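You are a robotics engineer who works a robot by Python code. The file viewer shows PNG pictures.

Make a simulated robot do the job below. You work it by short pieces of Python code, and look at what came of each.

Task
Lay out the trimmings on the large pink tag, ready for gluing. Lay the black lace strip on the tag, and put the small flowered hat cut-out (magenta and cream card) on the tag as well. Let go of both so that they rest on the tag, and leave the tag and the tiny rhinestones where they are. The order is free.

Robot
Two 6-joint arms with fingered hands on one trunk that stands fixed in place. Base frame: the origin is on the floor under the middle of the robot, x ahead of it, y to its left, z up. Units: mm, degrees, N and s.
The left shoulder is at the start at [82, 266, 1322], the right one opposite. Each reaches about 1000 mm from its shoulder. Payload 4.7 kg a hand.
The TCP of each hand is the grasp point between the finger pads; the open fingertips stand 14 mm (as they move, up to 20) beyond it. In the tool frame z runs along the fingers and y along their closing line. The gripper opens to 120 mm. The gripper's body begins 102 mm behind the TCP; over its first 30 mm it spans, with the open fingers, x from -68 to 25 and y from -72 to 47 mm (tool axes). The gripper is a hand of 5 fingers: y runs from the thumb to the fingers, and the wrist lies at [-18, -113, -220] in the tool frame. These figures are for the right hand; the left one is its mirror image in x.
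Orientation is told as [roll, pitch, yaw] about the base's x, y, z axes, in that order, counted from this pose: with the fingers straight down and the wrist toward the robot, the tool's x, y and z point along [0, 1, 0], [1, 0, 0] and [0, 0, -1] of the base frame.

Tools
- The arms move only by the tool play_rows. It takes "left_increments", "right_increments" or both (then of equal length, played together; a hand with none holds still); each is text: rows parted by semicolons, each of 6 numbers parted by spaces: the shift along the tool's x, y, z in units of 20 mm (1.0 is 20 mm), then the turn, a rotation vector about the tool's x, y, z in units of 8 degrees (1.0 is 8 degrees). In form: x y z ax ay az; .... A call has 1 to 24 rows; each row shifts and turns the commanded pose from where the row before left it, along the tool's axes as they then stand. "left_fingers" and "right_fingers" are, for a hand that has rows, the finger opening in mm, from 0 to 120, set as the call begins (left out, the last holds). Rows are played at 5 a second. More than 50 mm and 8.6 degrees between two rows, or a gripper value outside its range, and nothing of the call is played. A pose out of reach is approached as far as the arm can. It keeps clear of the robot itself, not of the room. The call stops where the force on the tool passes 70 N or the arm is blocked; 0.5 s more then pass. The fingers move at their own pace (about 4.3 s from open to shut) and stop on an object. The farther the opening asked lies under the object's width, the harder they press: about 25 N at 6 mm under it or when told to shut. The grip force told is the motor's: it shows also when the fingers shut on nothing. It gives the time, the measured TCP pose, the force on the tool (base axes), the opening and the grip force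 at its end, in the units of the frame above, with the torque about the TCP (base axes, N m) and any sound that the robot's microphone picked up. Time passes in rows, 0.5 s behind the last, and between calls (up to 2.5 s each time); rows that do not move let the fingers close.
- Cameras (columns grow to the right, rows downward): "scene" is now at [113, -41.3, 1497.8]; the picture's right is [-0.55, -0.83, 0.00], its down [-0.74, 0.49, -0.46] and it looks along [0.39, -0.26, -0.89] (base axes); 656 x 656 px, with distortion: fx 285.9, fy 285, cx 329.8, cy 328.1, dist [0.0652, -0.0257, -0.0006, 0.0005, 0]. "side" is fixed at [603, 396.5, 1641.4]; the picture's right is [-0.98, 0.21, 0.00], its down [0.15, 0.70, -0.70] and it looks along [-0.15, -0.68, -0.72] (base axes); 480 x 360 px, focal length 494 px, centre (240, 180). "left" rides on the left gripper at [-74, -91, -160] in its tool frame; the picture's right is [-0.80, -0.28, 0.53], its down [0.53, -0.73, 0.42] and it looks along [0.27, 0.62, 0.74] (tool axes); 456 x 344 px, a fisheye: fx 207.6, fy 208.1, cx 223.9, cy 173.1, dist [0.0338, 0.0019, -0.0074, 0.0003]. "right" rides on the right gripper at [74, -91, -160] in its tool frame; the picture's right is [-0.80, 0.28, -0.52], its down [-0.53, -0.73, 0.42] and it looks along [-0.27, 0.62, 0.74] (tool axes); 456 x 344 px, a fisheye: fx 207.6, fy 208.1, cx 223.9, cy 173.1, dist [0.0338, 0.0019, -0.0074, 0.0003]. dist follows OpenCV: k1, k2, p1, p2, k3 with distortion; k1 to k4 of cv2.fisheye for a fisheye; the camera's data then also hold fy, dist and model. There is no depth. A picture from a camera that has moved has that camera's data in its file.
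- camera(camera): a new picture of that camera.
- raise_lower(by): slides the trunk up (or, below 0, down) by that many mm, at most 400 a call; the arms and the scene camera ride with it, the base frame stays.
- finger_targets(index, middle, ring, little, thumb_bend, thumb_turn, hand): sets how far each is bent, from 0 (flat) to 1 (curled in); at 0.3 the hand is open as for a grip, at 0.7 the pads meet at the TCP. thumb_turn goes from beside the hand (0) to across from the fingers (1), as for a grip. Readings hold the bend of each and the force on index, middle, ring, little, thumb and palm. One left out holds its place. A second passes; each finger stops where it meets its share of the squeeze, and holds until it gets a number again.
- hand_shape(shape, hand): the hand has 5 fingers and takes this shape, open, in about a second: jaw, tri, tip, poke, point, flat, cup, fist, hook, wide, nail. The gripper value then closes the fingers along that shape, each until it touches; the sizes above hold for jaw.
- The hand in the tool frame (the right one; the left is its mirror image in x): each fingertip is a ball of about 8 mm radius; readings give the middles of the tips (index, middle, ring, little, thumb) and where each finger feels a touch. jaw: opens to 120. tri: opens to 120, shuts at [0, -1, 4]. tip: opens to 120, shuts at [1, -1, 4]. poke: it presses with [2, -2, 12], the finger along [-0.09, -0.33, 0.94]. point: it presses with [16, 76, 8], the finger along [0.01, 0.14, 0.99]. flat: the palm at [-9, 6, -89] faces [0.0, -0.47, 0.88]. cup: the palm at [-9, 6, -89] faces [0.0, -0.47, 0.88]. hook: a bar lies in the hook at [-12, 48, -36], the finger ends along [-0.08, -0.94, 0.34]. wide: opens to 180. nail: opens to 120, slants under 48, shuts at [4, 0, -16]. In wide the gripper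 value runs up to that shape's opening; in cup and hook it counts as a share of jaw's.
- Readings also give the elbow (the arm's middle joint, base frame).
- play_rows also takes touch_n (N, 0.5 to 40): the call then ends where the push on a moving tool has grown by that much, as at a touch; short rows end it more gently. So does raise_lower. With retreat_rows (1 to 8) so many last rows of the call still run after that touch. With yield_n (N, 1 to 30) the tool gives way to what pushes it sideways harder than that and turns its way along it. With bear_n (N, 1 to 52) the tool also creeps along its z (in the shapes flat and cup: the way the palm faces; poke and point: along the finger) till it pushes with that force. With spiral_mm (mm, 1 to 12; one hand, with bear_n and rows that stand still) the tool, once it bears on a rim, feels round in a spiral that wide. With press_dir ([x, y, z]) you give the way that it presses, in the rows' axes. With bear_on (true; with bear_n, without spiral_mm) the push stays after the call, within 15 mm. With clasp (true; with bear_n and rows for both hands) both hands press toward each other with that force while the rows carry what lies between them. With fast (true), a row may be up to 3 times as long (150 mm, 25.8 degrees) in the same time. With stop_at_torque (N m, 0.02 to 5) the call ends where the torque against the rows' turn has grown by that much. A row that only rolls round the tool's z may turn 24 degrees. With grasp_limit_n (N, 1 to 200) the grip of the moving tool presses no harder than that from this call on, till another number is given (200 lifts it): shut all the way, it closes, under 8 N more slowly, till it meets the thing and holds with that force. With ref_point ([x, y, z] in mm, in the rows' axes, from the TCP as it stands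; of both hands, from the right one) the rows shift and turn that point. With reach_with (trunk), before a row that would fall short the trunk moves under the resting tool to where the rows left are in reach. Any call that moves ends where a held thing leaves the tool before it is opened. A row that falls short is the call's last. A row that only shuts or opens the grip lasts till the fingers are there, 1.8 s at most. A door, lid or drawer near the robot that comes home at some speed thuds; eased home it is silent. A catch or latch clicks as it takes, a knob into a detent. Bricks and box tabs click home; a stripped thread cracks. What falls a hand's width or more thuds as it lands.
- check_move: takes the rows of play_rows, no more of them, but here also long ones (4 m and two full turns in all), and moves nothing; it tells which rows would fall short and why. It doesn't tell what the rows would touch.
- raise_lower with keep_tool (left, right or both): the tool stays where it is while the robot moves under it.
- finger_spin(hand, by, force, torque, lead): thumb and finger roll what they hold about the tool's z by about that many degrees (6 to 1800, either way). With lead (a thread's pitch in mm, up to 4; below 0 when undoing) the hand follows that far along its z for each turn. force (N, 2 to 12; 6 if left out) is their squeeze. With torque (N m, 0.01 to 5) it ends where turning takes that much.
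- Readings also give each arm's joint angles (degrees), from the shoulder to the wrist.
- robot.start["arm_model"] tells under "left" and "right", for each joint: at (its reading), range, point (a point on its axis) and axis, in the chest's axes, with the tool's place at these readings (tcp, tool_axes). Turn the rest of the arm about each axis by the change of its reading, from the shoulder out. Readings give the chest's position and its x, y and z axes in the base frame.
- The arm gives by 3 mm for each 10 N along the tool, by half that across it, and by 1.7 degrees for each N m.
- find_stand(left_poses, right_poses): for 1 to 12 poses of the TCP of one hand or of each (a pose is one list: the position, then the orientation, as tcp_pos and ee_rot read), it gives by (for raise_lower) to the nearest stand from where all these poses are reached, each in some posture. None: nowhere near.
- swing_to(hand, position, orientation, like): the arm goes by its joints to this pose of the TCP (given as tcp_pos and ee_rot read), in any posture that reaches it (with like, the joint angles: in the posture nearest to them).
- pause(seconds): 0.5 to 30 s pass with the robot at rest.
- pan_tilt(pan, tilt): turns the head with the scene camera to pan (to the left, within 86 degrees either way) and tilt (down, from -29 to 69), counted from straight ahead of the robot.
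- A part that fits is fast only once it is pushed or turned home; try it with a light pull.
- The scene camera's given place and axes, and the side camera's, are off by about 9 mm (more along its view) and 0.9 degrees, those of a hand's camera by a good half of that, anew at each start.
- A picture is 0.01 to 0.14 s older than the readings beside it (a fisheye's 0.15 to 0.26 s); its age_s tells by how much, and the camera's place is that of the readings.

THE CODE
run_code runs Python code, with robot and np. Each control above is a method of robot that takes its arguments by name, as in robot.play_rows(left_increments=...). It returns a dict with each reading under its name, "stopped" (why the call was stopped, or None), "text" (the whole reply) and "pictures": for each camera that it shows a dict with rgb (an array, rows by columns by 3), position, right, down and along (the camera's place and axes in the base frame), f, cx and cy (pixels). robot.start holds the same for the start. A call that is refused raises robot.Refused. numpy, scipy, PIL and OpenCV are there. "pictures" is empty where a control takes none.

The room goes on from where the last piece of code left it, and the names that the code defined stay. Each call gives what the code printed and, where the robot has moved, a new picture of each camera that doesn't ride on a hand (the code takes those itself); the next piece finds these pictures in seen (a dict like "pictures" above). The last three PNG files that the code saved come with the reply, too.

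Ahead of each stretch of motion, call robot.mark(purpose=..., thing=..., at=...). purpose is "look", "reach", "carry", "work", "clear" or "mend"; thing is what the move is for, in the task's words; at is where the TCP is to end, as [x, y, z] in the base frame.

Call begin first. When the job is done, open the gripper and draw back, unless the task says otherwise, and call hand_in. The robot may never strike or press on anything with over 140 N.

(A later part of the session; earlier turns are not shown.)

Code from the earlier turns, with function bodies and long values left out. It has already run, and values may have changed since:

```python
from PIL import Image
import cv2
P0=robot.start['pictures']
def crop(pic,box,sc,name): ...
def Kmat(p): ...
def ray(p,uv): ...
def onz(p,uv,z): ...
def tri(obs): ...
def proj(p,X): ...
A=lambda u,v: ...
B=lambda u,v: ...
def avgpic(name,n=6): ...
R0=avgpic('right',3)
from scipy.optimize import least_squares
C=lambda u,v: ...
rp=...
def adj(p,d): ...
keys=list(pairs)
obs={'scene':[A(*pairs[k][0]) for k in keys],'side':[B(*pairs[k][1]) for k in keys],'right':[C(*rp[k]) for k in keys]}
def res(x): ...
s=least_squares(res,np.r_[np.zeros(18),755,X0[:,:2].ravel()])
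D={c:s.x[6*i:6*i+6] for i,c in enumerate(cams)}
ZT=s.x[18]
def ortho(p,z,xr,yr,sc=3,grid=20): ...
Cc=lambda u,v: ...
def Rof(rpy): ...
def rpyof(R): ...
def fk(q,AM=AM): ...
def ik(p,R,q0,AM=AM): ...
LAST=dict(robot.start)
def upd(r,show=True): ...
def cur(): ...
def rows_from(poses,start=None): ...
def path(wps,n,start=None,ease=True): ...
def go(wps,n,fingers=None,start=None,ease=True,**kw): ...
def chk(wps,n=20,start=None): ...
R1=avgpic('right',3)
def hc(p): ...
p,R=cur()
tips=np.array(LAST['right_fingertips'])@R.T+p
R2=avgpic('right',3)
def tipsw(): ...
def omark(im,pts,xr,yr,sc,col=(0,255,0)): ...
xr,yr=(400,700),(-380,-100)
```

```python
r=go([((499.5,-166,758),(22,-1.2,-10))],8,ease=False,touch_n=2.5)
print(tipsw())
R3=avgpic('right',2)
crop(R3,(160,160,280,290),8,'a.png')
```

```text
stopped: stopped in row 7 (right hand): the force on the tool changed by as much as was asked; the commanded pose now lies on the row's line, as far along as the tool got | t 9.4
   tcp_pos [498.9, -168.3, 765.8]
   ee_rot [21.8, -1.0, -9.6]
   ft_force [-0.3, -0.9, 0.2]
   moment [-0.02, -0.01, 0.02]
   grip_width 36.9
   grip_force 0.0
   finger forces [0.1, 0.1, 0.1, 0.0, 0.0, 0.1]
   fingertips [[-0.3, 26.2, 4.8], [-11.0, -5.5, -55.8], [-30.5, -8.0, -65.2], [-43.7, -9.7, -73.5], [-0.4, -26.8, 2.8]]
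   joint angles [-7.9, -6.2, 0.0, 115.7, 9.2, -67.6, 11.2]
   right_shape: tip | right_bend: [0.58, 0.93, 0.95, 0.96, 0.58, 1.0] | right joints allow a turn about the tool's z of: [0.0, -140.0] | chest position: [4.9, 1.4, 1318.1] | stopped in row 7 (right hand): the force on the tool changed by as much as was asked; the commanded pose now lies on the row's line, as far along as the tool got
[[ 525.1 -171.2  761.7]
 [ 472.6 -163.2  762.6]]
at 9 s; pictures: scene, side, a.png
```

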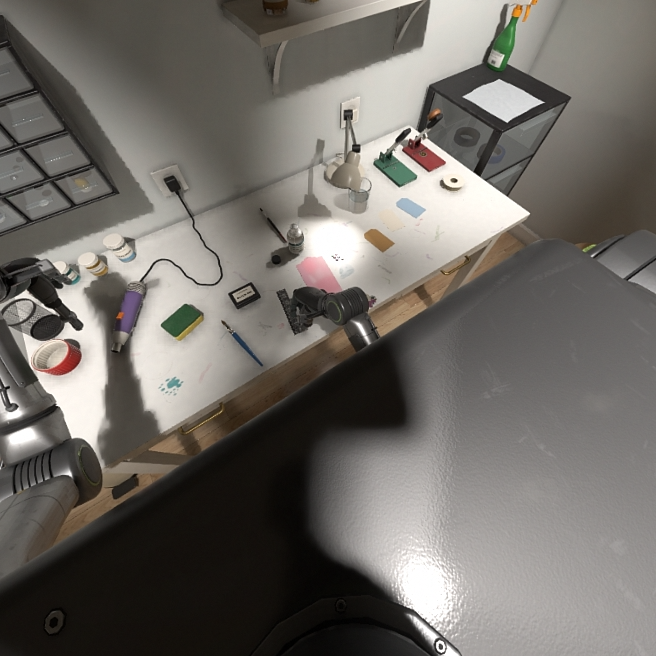

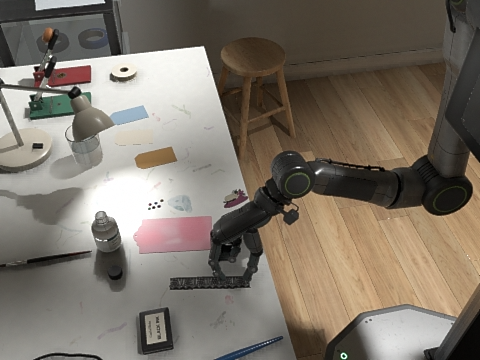

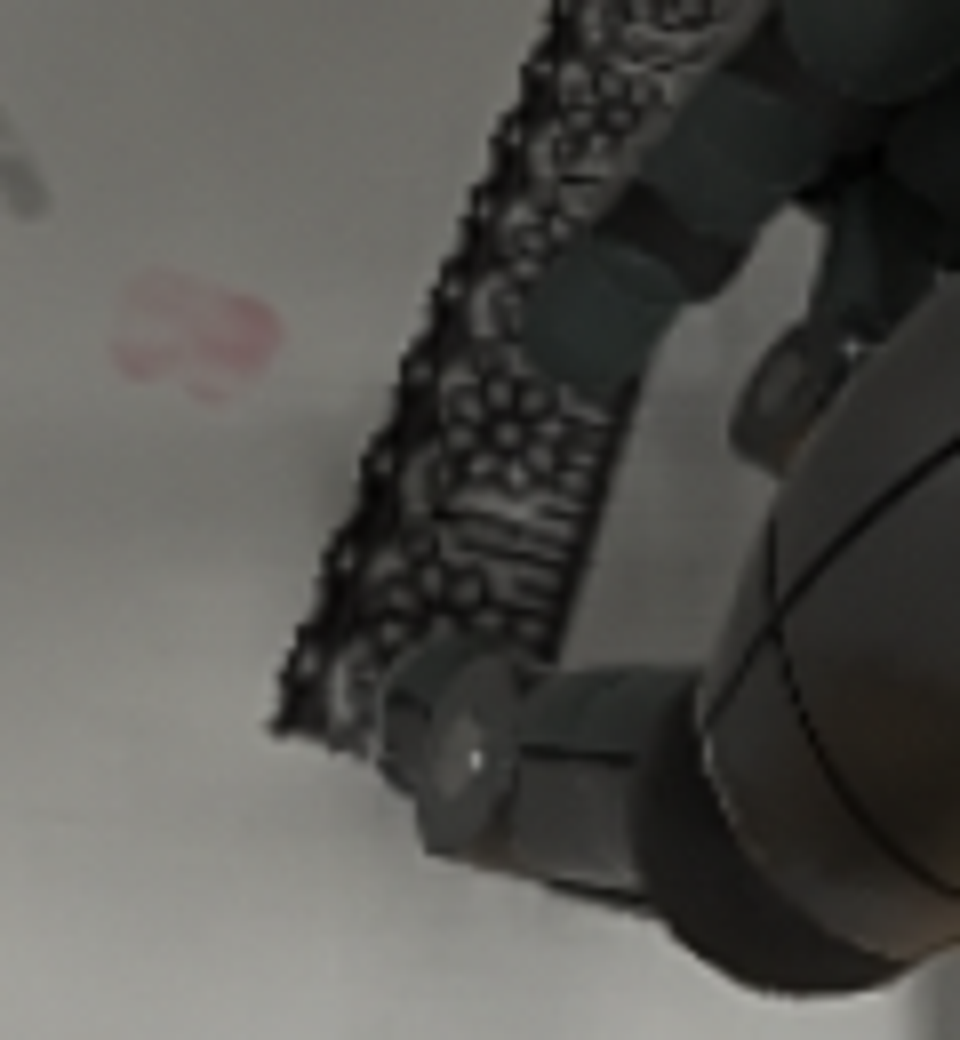

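```python
def still(n): return '; '.join(['0 0 0 0 0 0']*n)
def down(): return [float(v) for v in cur()[1].T@np.array([0,0,-1.])]
upd(robot.play_rows(right_increments=still(4),bear_n=5,press_dir=down()))
upd(robot.play_rows(right_increments=still(7),right_fingers=0,bear_n=5,press_dir=down(),grasp_limit_n=15))
print(tipsw())
R4=avgpic('right',2)
crop(R4,(140,130,300,290),6,'a.png')
crop(avgpic('side',2),(155,235,275,310),9,'b.png')
```

```text
stopped: None | t 10.3
   tcp_pos [498.7, -167.9, 764.5]
   ee_rot [21.9, -0.9, -9.6]
   ft_force [-0.7, 0.2, 5.7]
   moment [0.01, 0.2, 0.02]
   grip_width 37.8
   grip_force 0.1
   finger forces [0.0, 0.0, 0.1, 0.0, 5.8, 0.0]
   fingertips [[-0.3, 26.2, 4.8], [-11.0, -5.5, -55.8], [-30.5, -8.0, -65.2], [-43.7, -9.7, -73.5], [1.3, -28.4, 2.8]]
   joint angles [-7.7, -6.0, 0.0, 115.4, 9.3, -67.6, 11.4]
   right_mean force: [-0.45, -0.62, 4.03] | right_shape: tip | right_bend: [0.58, 0.93, 0.95, 0.96, 0.57, 1.0] | right_touch: [-, -, -, -, [-5.6, -30.0, 14.4]] | right joints allow a turn about the tool's z of: [0.0, -140.0] | chest position: [3.6, 1.2, 1318.1]
stopped: None | t 14.0
   tcp_pos [499.4, -167.8, 763.2]
   ee_rot [22.0, -0.8, -9.8]
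   ft_force [0.6, 0.5, 2.8]
   moment [0.04, 0.03, 0.01]
   grip_width 2.2
   grip_force 13.1
   finger forces [0.0, 0.0, 0.1, 0.0, 0.0, 0.1]
   fingertips [[2.5, 5.1, 5.7], [-10.8, -3.7, -70.0], [-29.6, -6.1, -76.7], [-43.6, -6.2, -83.1], [1.4, -9.1, 2.2]]
   joint angles [-7.9, -6.1, 0.0, 115.3, 9.3, -67.1, 11.2]
   right_mean force: [-0.7, 0.42, 3.86] | right_shape: tip | right_bend: [0.7, 1.0, 1.0, 1.0, 0.68, 1.0] | right joints allow a turn about the tool's z of: [0.0, -140.0] | chest position: [4.1, 1.2, 1318.1]
[[ 505.2 -164.3  758.9]
 [ 490.8 -164.2  761.6]]
at 14 s; pictures: scene, side, a.png, b.png
```

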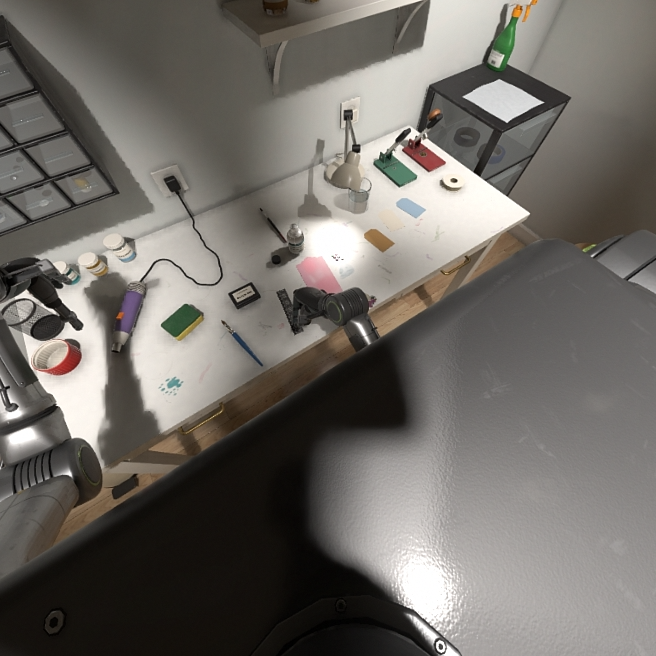

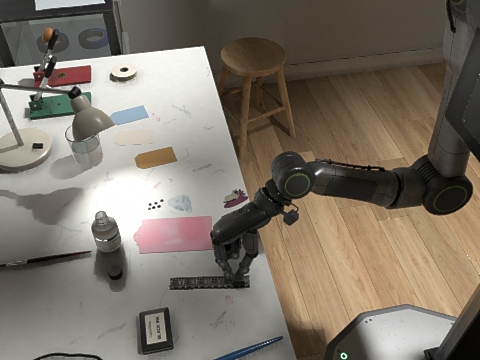

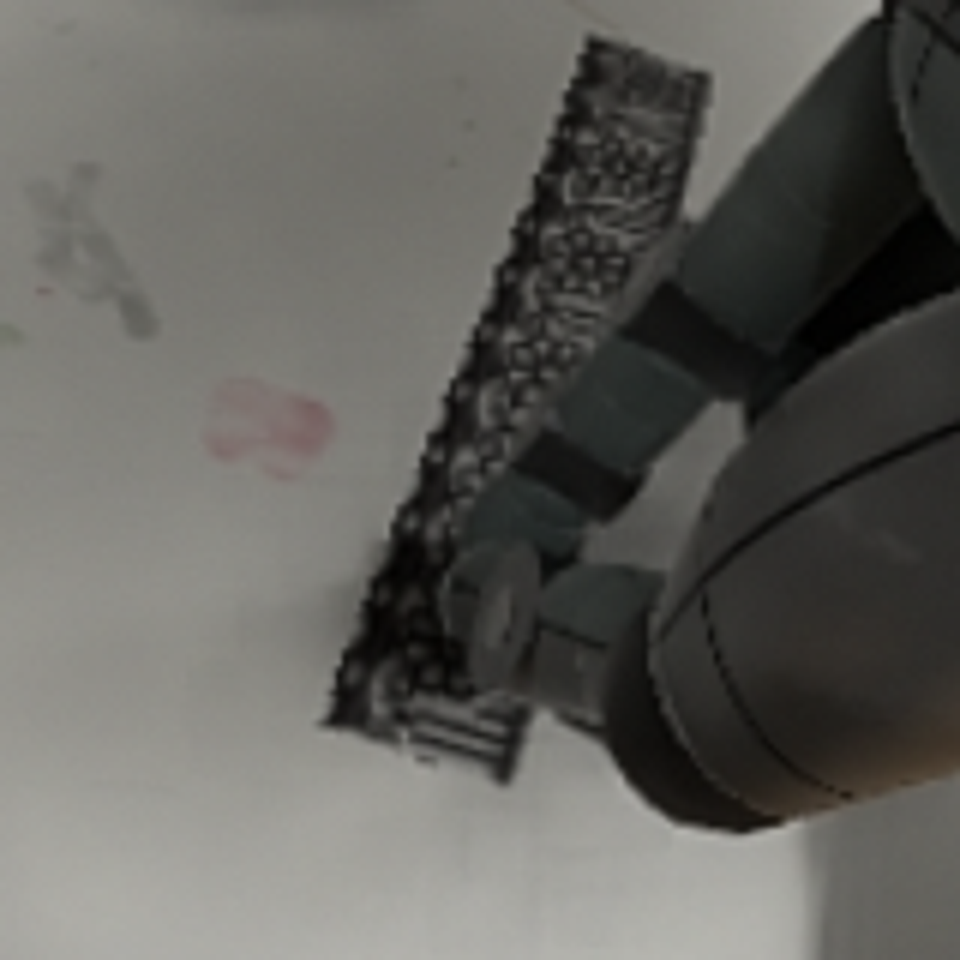

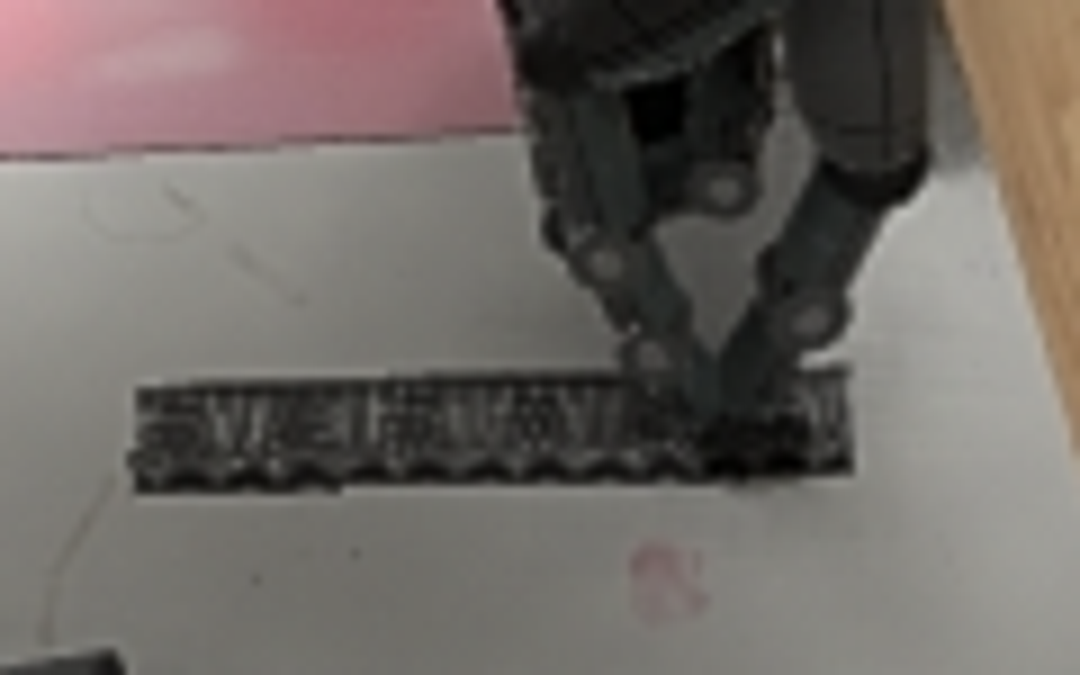

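```python
robot.mark(purpose='carry',thing='black lace strip',at=[501,-169,780])
go([((501,-169,780),(22,-1,-10))],3)
R5=avgpic('right',2)
crop(R5,(140,130,300,290),6,'a.png')
crop(avgpic('side',2),(155,235,275,310),9,'b.png')
```

```text
stopped: stopped in row 2 (right hand): the held thing left the tool; the commanded pose is now the measured one | t 14.6
   tcp_pos [499.2, -168.2, 768.3]
   ee_rot [22.0, -0.8, -9.8]
   ft_force [-0.9, -0.5, 0.6]
   moment [-0.01, 0.0, -0.04]
   grip_width 0.0
   grip_force 15.2
   finger forces [0.0, 0.0, 0.1, 0.1, 0.1, 0.0]
   fingertips [[1.8, 4.1, 4.8], [-9.9, -2.7, -67.5], [-29.6, -4.3, -76.6], [-44.6, -6.8, -82.5], [0.1, -6.6, 1.9]]
   joint angles [-7.8, -6.1, 0.0, 116.1, 9.2, -68.0, 11.4]
   right_shape: tip | right_bend: [0.7, 1.0, 1.0, 1.0, 0.71, 1.0] | right joints allow a turn about the tool's z of: [0.0, -140.0] | chest position: [4.0, 0.4, 1318.6] | stopped in row 2 (right hand): the held thing left the tool; the commanded pose is now the measured one
at 15 s; pictures: scene, side, a.png, b.png
```

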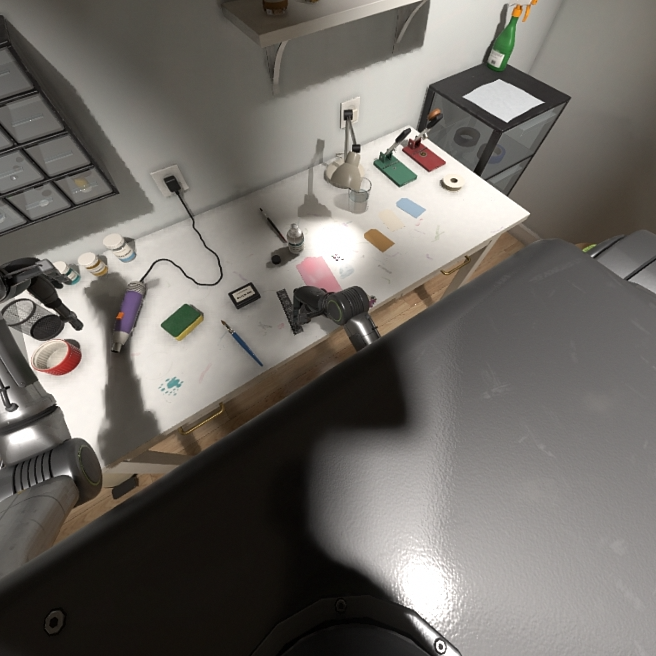

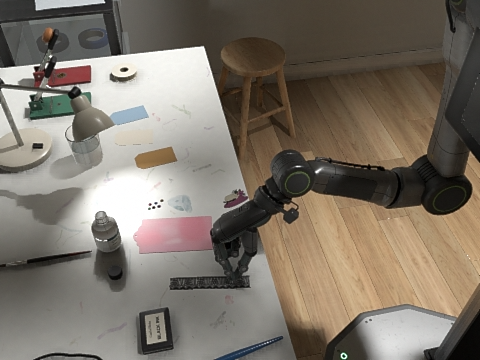

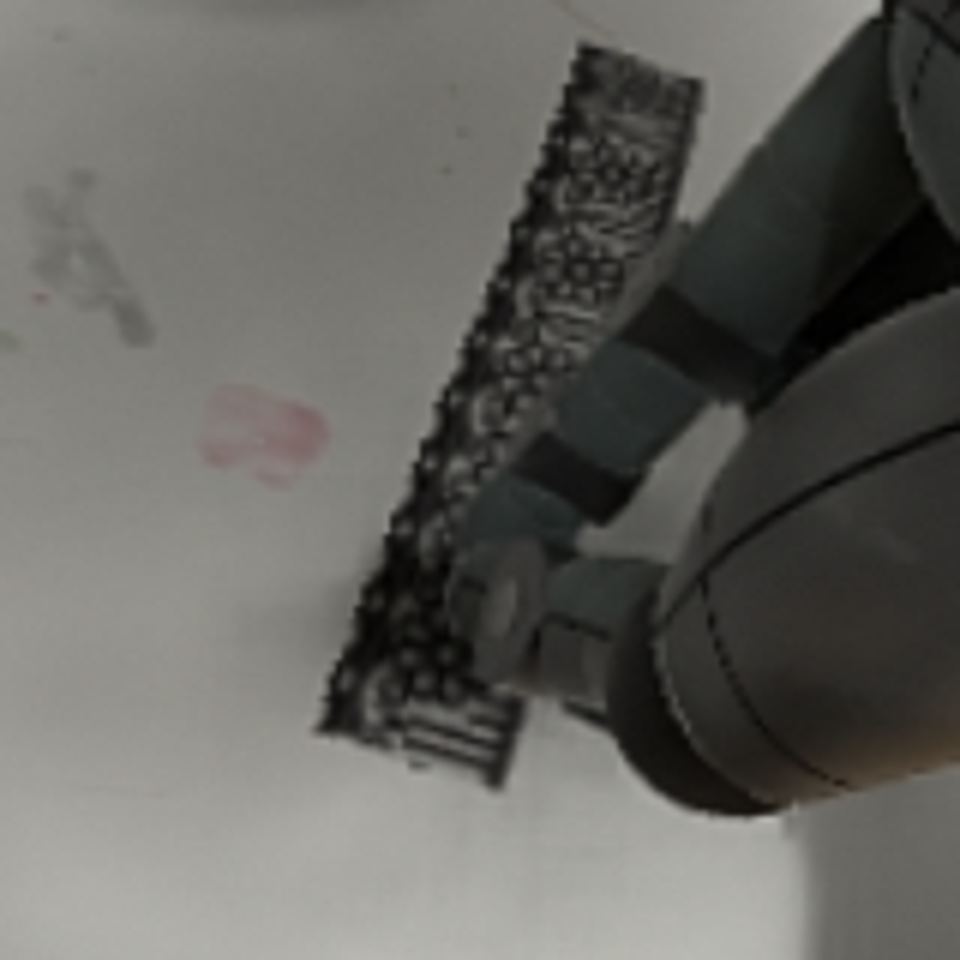

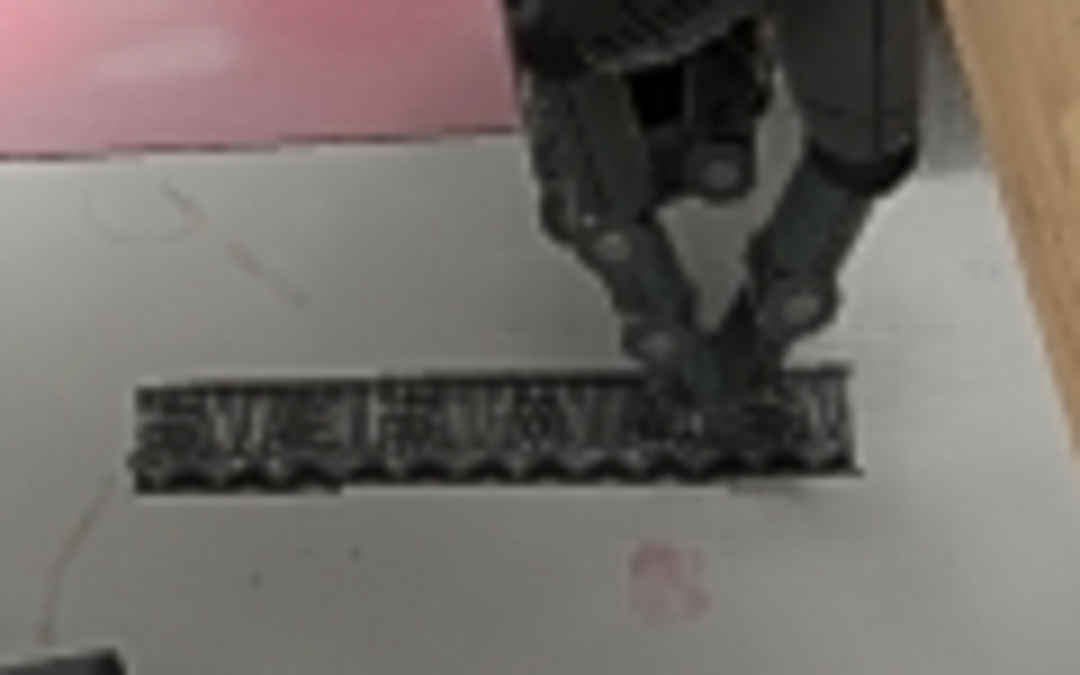

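```python
from scipy.ndimage import gaussian_filter, map_coordinates
def camadj(p,d):
    M=np.array([p[k] for k in('right','down','along')]).T
    return adj(p,np.r_[M@d[:3],M@d[3:]])
def gray(p): return p['rgb'].astype(float)[:,:,1]
ims=[ortho(hc(p),751,(440,660),(-230,-90),sc=4,grid=20) for p in (R1,R2,R5)]
Image.fromarray(np.clip(np.hstack(ims)*1.3,0,255).astype(np.uint8)).save('a.png')
def bright(p,g=0.55): return (255*(p['rgb']/255.)**g).astype(np.uint8)
a=Image.fromarray(bright(R0)).crop((175,130,305,320)).resize((130*6,190*6),Image.BICUBIC)
b=Image.fromarray(bright(R1)).crop((175,130,305,320)).resize((130*6,190*6),Image.BICUBIC)
Image.fromarray(np.hstack([np.array(a),np.array(b)])).save('b.png')
S5=avgpic('side',6)
crop(bright(S5),(205,235,265,300),16,'c.png')
```

```text
at 15 s; pictures: a.png, b.png, c.png
```

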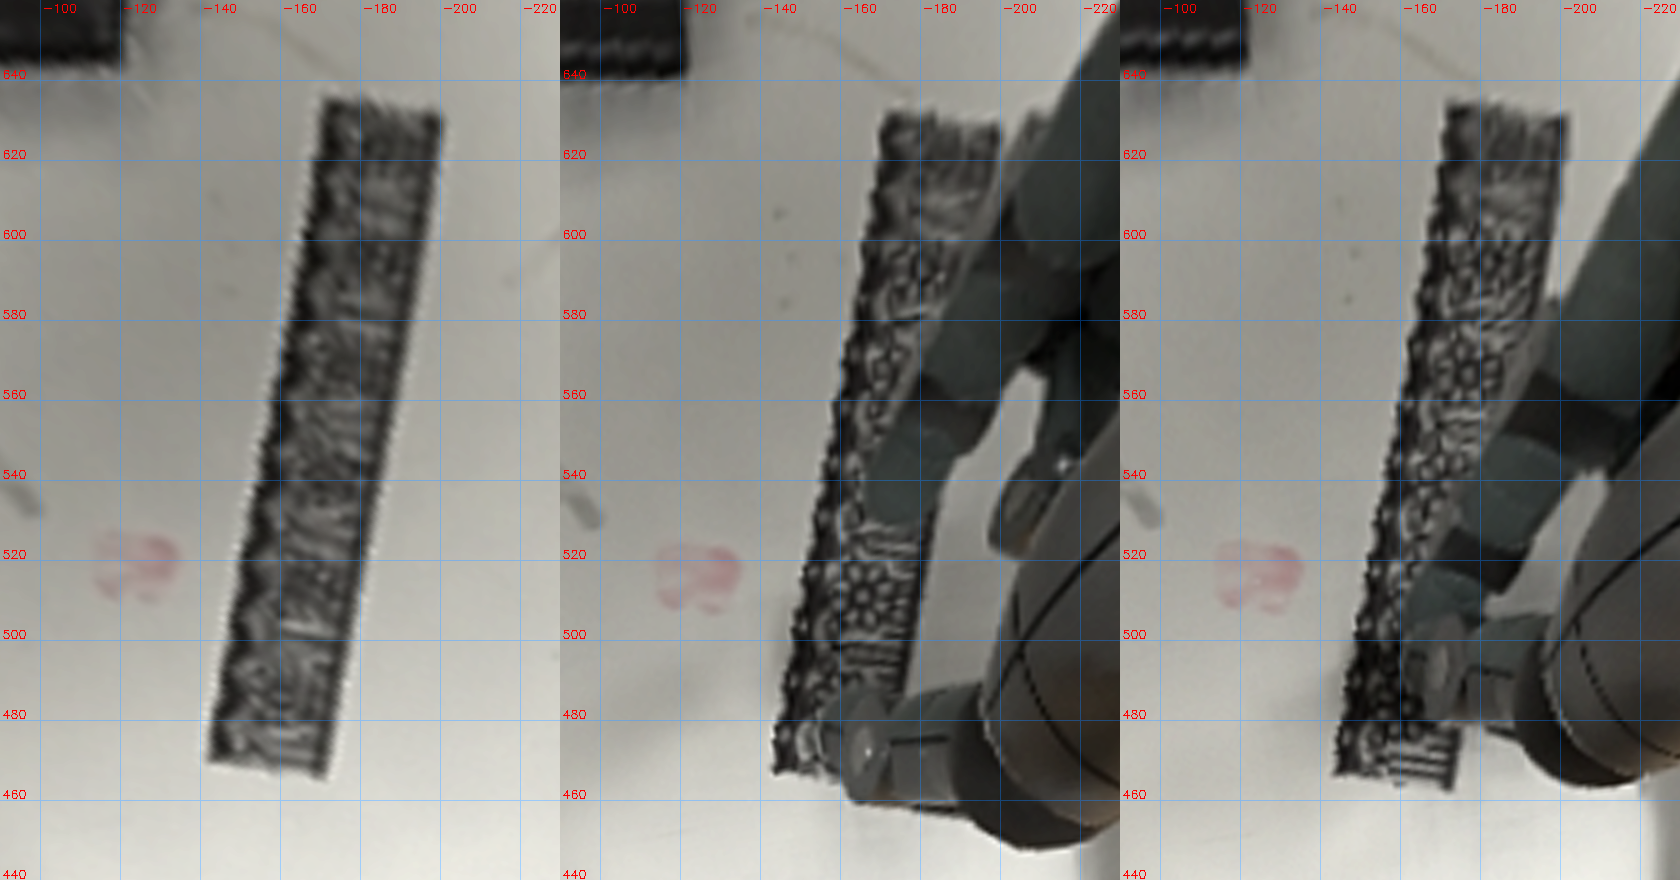

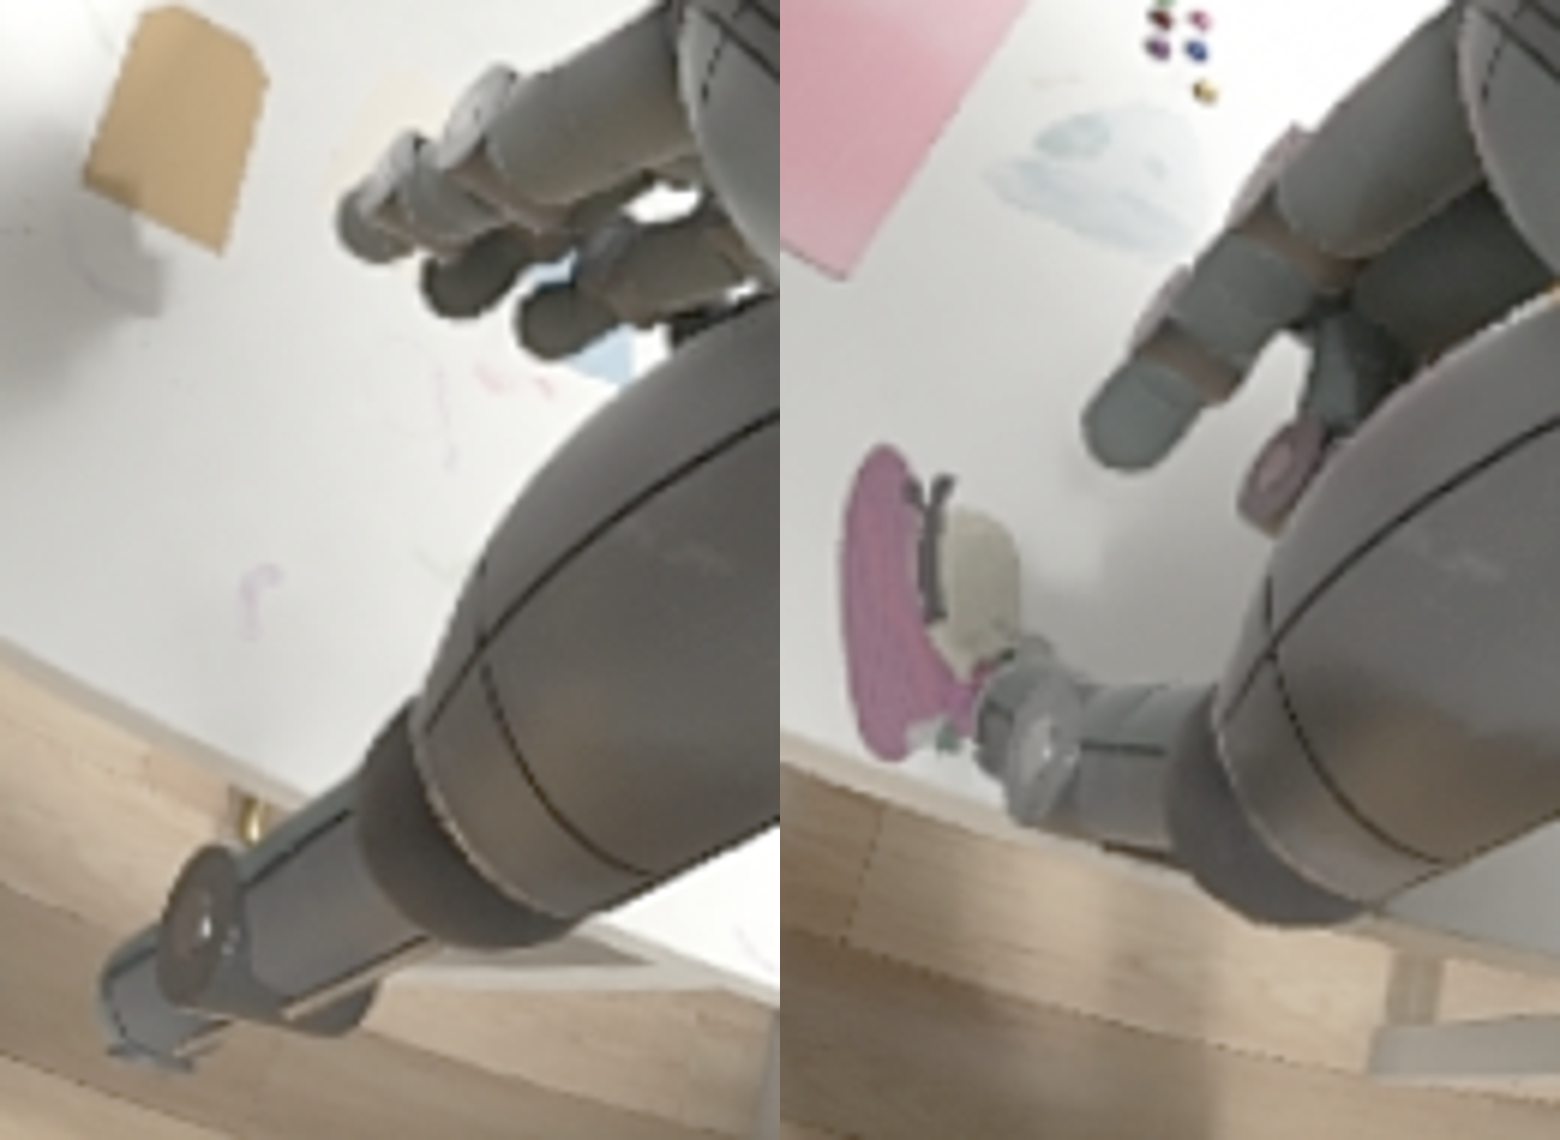

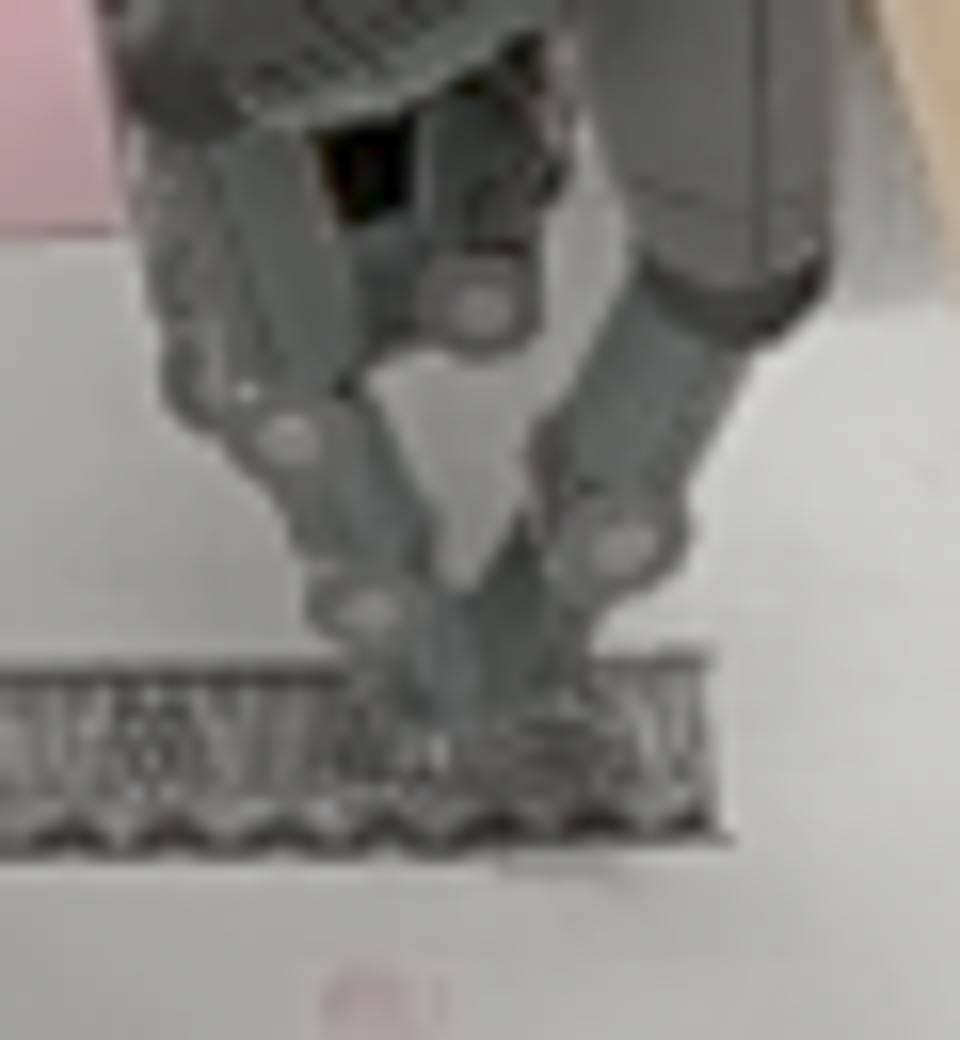

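```python
wp=[((490,-165,781),(14,0,30)),((480.5,-162.3,776),(0,0,80))]
chk(wp,16)
r=robot.check_move(right_increments=rows_from(path(wp,16)))
if 'every row' in r['text']:
    robot.mark(purpose='mend',thing='black lace strip',at=[480.5,-162.3,764])
    go(wp,16,fingers=30)
    R6=avgpic('right',3)
    crop(bright(R6,.7),(110,110,330,320),5,'a.png')
    print(tipsw())
    xr,yr=(400,660),(-260,-80)
    Image.fromarray(omark(ortho(hc(R6),752,xr,yr,sc=4),tipsw(),xr,yr,4)).save('b.png')
```

```text
every row is in reach
right fingertips at the last pose, as now bent (base frame): [[479.0, -159.0, 771.0], [489.0, -167.0, 845.0], [509.0, -173.0, 853.0], [522.0, -176.0, 859.0], [479.0, -170.0, 774.0]]
stopped: None | t 18.3
   tcp_pos [479.9, -162.5, 775.9]
   ee_rot [0.0, 0.2, 79.9]
   ft_force [0.1, -0.1, -0.1]
   moment [0.0, 0.0, 0.0]
   grip_width 31.8
   grip_force 0.1
   finger forces [0.0, 0.0, 0.0, 0.0, 0.1, 0.0]
   fingertips [[-0.5, 25.7, 4.9], [-10.0, -3.6, -56.0], [-29.3, -9.3, -65.8], [-43.0, -9.4, -74.0], [-0.3, -25.1, 3.9]]
   joint angles [7.9, 4.0, 0.0, 105.5, 40.8, -100.5, -65.7]
   right_shape: tip | right_bend: [0.58, 0.93, 0.95, 0.96, 0.59, 1.0] | right joints allow a turn about the tool's z of: [50.0, -30.0] | chest position: [4.5, 0.8, 1318.0]
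[[ 484.9 -137.3  770.9]
 [ 475.8 -187.3  772.1]]
at 18 s; pictures: scene, side, a.png, b.png
```

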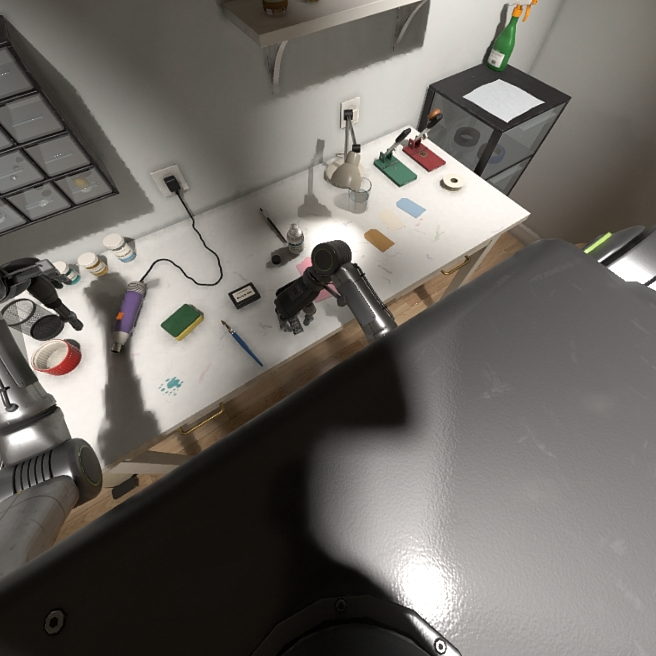

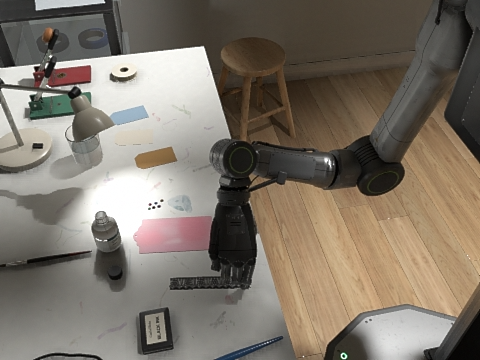

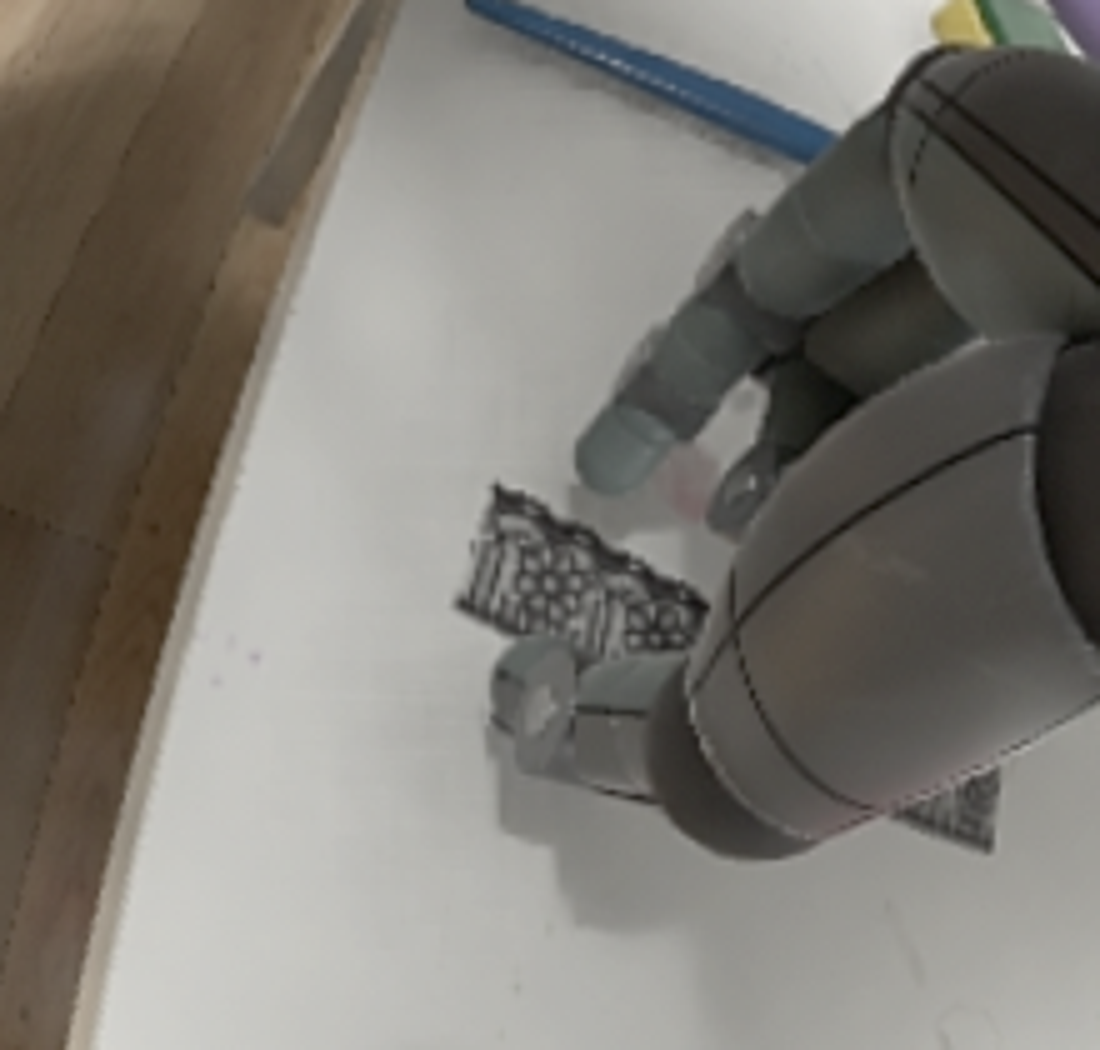

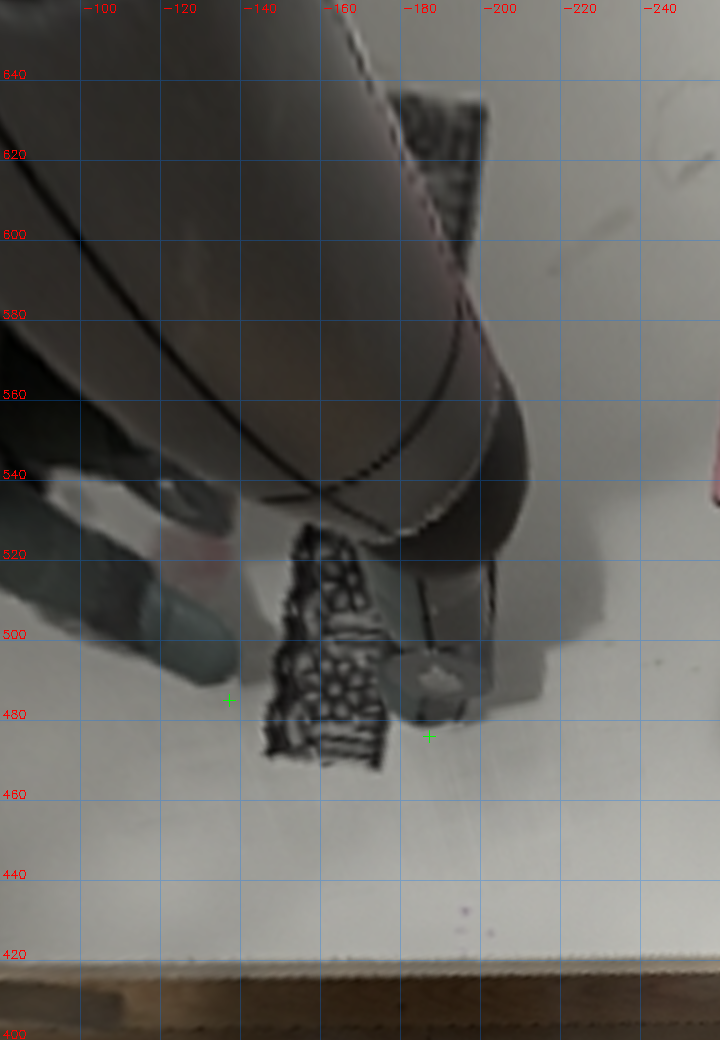

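```python
def grid(p,box,sc,g=.7,step=10):
    im=np.array(Image.fromarray(bright(p,g)).crop(box).resize(((box[2]-box[0])*sc,(box[3]-box[1])*sc),Image.BICUBIC));return im
# pixel observations, taken from the top views that were shown (top-view point -> pixel)
def back(p,xy,z): return proj(hc(p),[xy[0],xy[1],z])[0]
O=[]
for k in keys[:8]: O.append(('R0',k,np.array(C(*rp[k]))))
o1=lambda u,v:(720-v/3,-100-u/3)
for k,uv in {'tag near R':(757,618),'tag near L':(468,578),'tag far L':(539,95),'tag far R':(823,138),'lace far L':(221,265),'lace far R':(311,279),'lace near R':(224,770),'lace near L':(134,756),'dot1':(283,874)}.items(): O.append(('R1',k,back(R1,o1(*uv),ZT)))
f5=lambda u,v:np.array((140+(u+.5)/6-.5,130+(v+.5)/6-.5))
for k,uv in {'lace far L':(581,42),'lace far R':(706,79),'lace near R':(502,790),'lace near L':(314,732)}.items(): O.append(('R5',k,f5(*uv)))
f2=lambda u,v:np.array((110+(u+.5)/5-.5,100+(v+.5)/5-.5))
for k,uv in {'lace far L':(631,224),'lace far R':(728,254),'lace near L':(423,781)}.items(): O.append(('R2',k,f2(*uv)))
O.append(('R2','dot1',back(R2,(700-956/3.5,-100-320/3.5),ZT)))
f6=lambda u,v:np.array((110+(u+.5)/5-.5,110+(v+.5)/5-.5))
for k,uv in {'lace far R':(994,855),'lace near R':(454,606),'lace near L':(496,481),'dot1':(255,658)}.items(): O.append(('R6',k,f6(*uv)))
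for i,k in enumerate(keys[:8]):
    O.append(('scene',k,np.array(obs['scene'][i])));O.append(('side',k,np.array(obs['side'][i])))
PIC={'R0':R0,'R1':R1,'R2':R2,'R5':R5,'R6':R6,'scene':P0['scene'],'side':P0['side']}
hv=['R0','R1','R2','R5','R6'];sig={'R0':.5,'R1':1.5,'R2':1.5,'R5':.5,'R6':.7}
K2=keys[:8]+['dot1']
Xi=np.r_[s.x[19:].reshape(-1,2)[:8],[[428,-193]]]
def res2(x):
    he=x[:6];z=x[18];pe=x[19:34].reshape(5,3);X=x[34:].reshape(-1,2);out=[]
    cam={n:adj(camadj(PIC[n],he),np.r_[pe[i],0,0,0]) for i,n in enumerate(hv)}
    cam['scene']=adj(PIC['scene'],x[6:12]);cam['side']=adj(PIC['side'],x[12:18])
    for n,k,uv in O: out+=list((proj(cam[n],np.r_[X[K2.index(k)],z])[0]-uv)/0.5)
    out+=list(he[:3]/3.3)+list(he[3:]/.33)
    for d in (x[6:12],x[12:18]): out+=list(d[:3]/6)+list(d[3:]/.55)
    for i,n in enumerate(hv): out+=list(pe[i]/sig[n])
    return np.array(out)
s2=least_squares(res2,np.r_[np.zeros(18),753,np.zeros(15),Xi.ravel()])
sd=np.sqrt(np.diag(np.linalg.inv(s2.jac.T@s2.jac)))
print(s2.cost,len(O),'he',s2.x[:6].round(2).tolist(),sd[:6],'z',s2.x[18],sd[18]);print(s2.x[19:34].reshape(5,3))
for k,x in zip(K2,s2.x[34:].reshape(-1,2)):print(k,x)
HE=s2.x[:6]
def hc2(p): return camadj(p,HE)
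im=grid(R6,(190,180,270,275),11)
for t,rad in zip(tipsw(),(8,9)):
    for cam,col in ((hc2(R6),(0,255,0)),):
        uv=(proj(cam,t)[0]-[190,180]+.5)*11;cv2.circle(im,(int(uv[0]),int(uv[1])),int(11*rad*208/np.linalg.norm(t-cam['position'])),col,1)
Image.fromarray(im).save('a.png')
```

```text
20.336461778143466 45 he [1.06, -4.89, 2.33, 0.1, -0.35, -0.13] [1.3 1.5 2.6 0.2 0.1 0.1] z 758.7146345563051 3.6844236802209953
[[-0.1  0.1  0.1]
 [-0.3  1.2 -1.1]
 [-0.2 -1.1  1.2]
 [ 0.3 -0.1 -0.3]
 [-0.2 -0.1  0.4]]
tag near R [ 516.2 -349.1]
tag near L [ 529.1 -254.1]
tag far L [ 688.4 -276.6]
tag far R [ 674.7 -370.6]
lace far L [ 632.3 -171.2]
lace far R [ 628.5 -199.8]
lace near R [ 464.9 -172.6]
lace near L [ 468.7 -143.8]
dot1 [ 430.4 -193.4]
at 18 s; pictures: a.png
```

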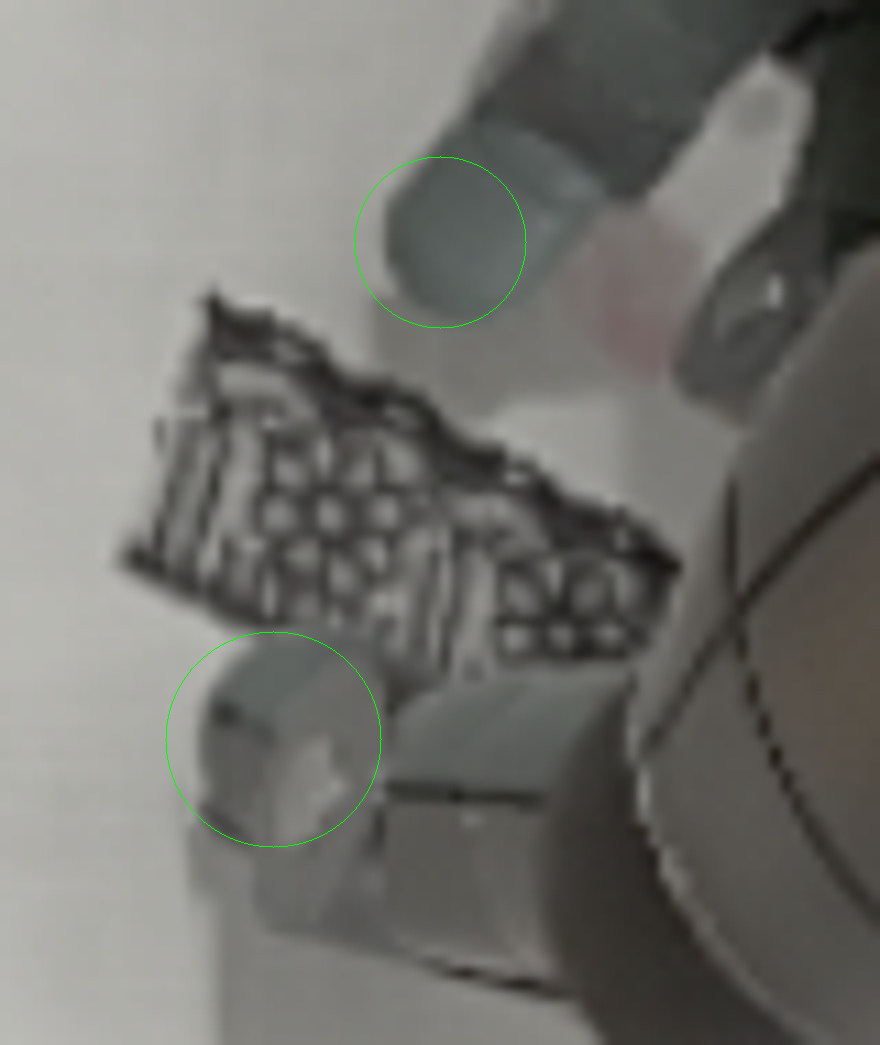

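```python
go([((482.5,-161.7,759),(0,0,80))],6,ease=False,touch_n=2.5)
upd(robot.play_rows(right_increments=still(5),bear_n=7,press_dir=down()))
print(tipsw())
R7=avgpic('right',3)
Image.fromarray(grid(R7,(180,175,270,275),10)).save('a.png')
```

```text
stopped: stopped in row 6 (right hand): the force on the tool changed by as much as was asked; the commanded pose now lies on the row's line, as far along as the tool got | t 20.0
   tcp_pos [481.3, -163.1, 765.2]
   ee_rot [0.1, 0.1, 80.0]
   ft_force [-0.1, -0.1, 0.1]
   moment [0.01, 0.01, 0.0]
   grip_width 31.2
   grip_force 0.0
   finger forces [0.1, 0.1, 0.1, 0.0, 0.1, 0.1]
   fingertips [[0.4, 25.3, 5.1], [-10.0, -3.6, -56.0], [-29.3, -9.3, -65.8], [-43.0, -9.4, -74.0], [-0.3, -25.1, 3.9]]
   joint angles [7.8, 3.9, 0.0, 103.7, 40.7, -99.1, -66.9]
   right_shape: tip | right_bend: [0.58, 0.93, 0.95, 0.96, 0.6, 1.0] | right joints allow a turn about the tool's z of: [50.0, -30.0] | chest position: [4.6, 0.7, 1317.9] | stopped in row 6 (right hand): the force on the tool changed by as much as was asked; the commanded pose now lies on the row's line, as far along as the tool got
stopped: None | t 21.7
   tcp_pos [482.5, -160.5, 764.0]
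   ee_rot [0.0, -0.1, 80.2]
   ft_force [0.0, 0.7, 7.5]
   moment [-0.11, 0.02, 0.01]
   grip_width 31.3
   grip_force 0.1
   finger forces [1.3, 0.1, 0.1, 0.0, 5.9, 0.0]
   fingertips [[-0.1, 23.2, 3.7], [-10.6, -4.4, -55.3], [-29.3, -9.3, -65.8], [-43.4, -9.5, -73.0], [-0.3, -25.1, 3.9]]
   joint angles [7.9, 4.0, 0.0, 103.3, 40.8, -98.8, -67.1]
   right_mean force: [-0.46, 0.26, 6.41] | right_shape: tip | right_bend: [0.6, 0.93, 0.95, 0.96, 0.6, 1.0] | right_touch: [[4.3, 24.7, 14.8], -, -, -, [3.9, -28.4, 15.7]] | right joints allow a turn about the tool's z of: [50.0, -30.0] | chest position: [4.3, 1.2, 1317.7]
[[ 486.5 -137.6  760.3]
 [ 478.5 -185.3  760.1]]
at 22 s; pictures: scene, side, a.png
```

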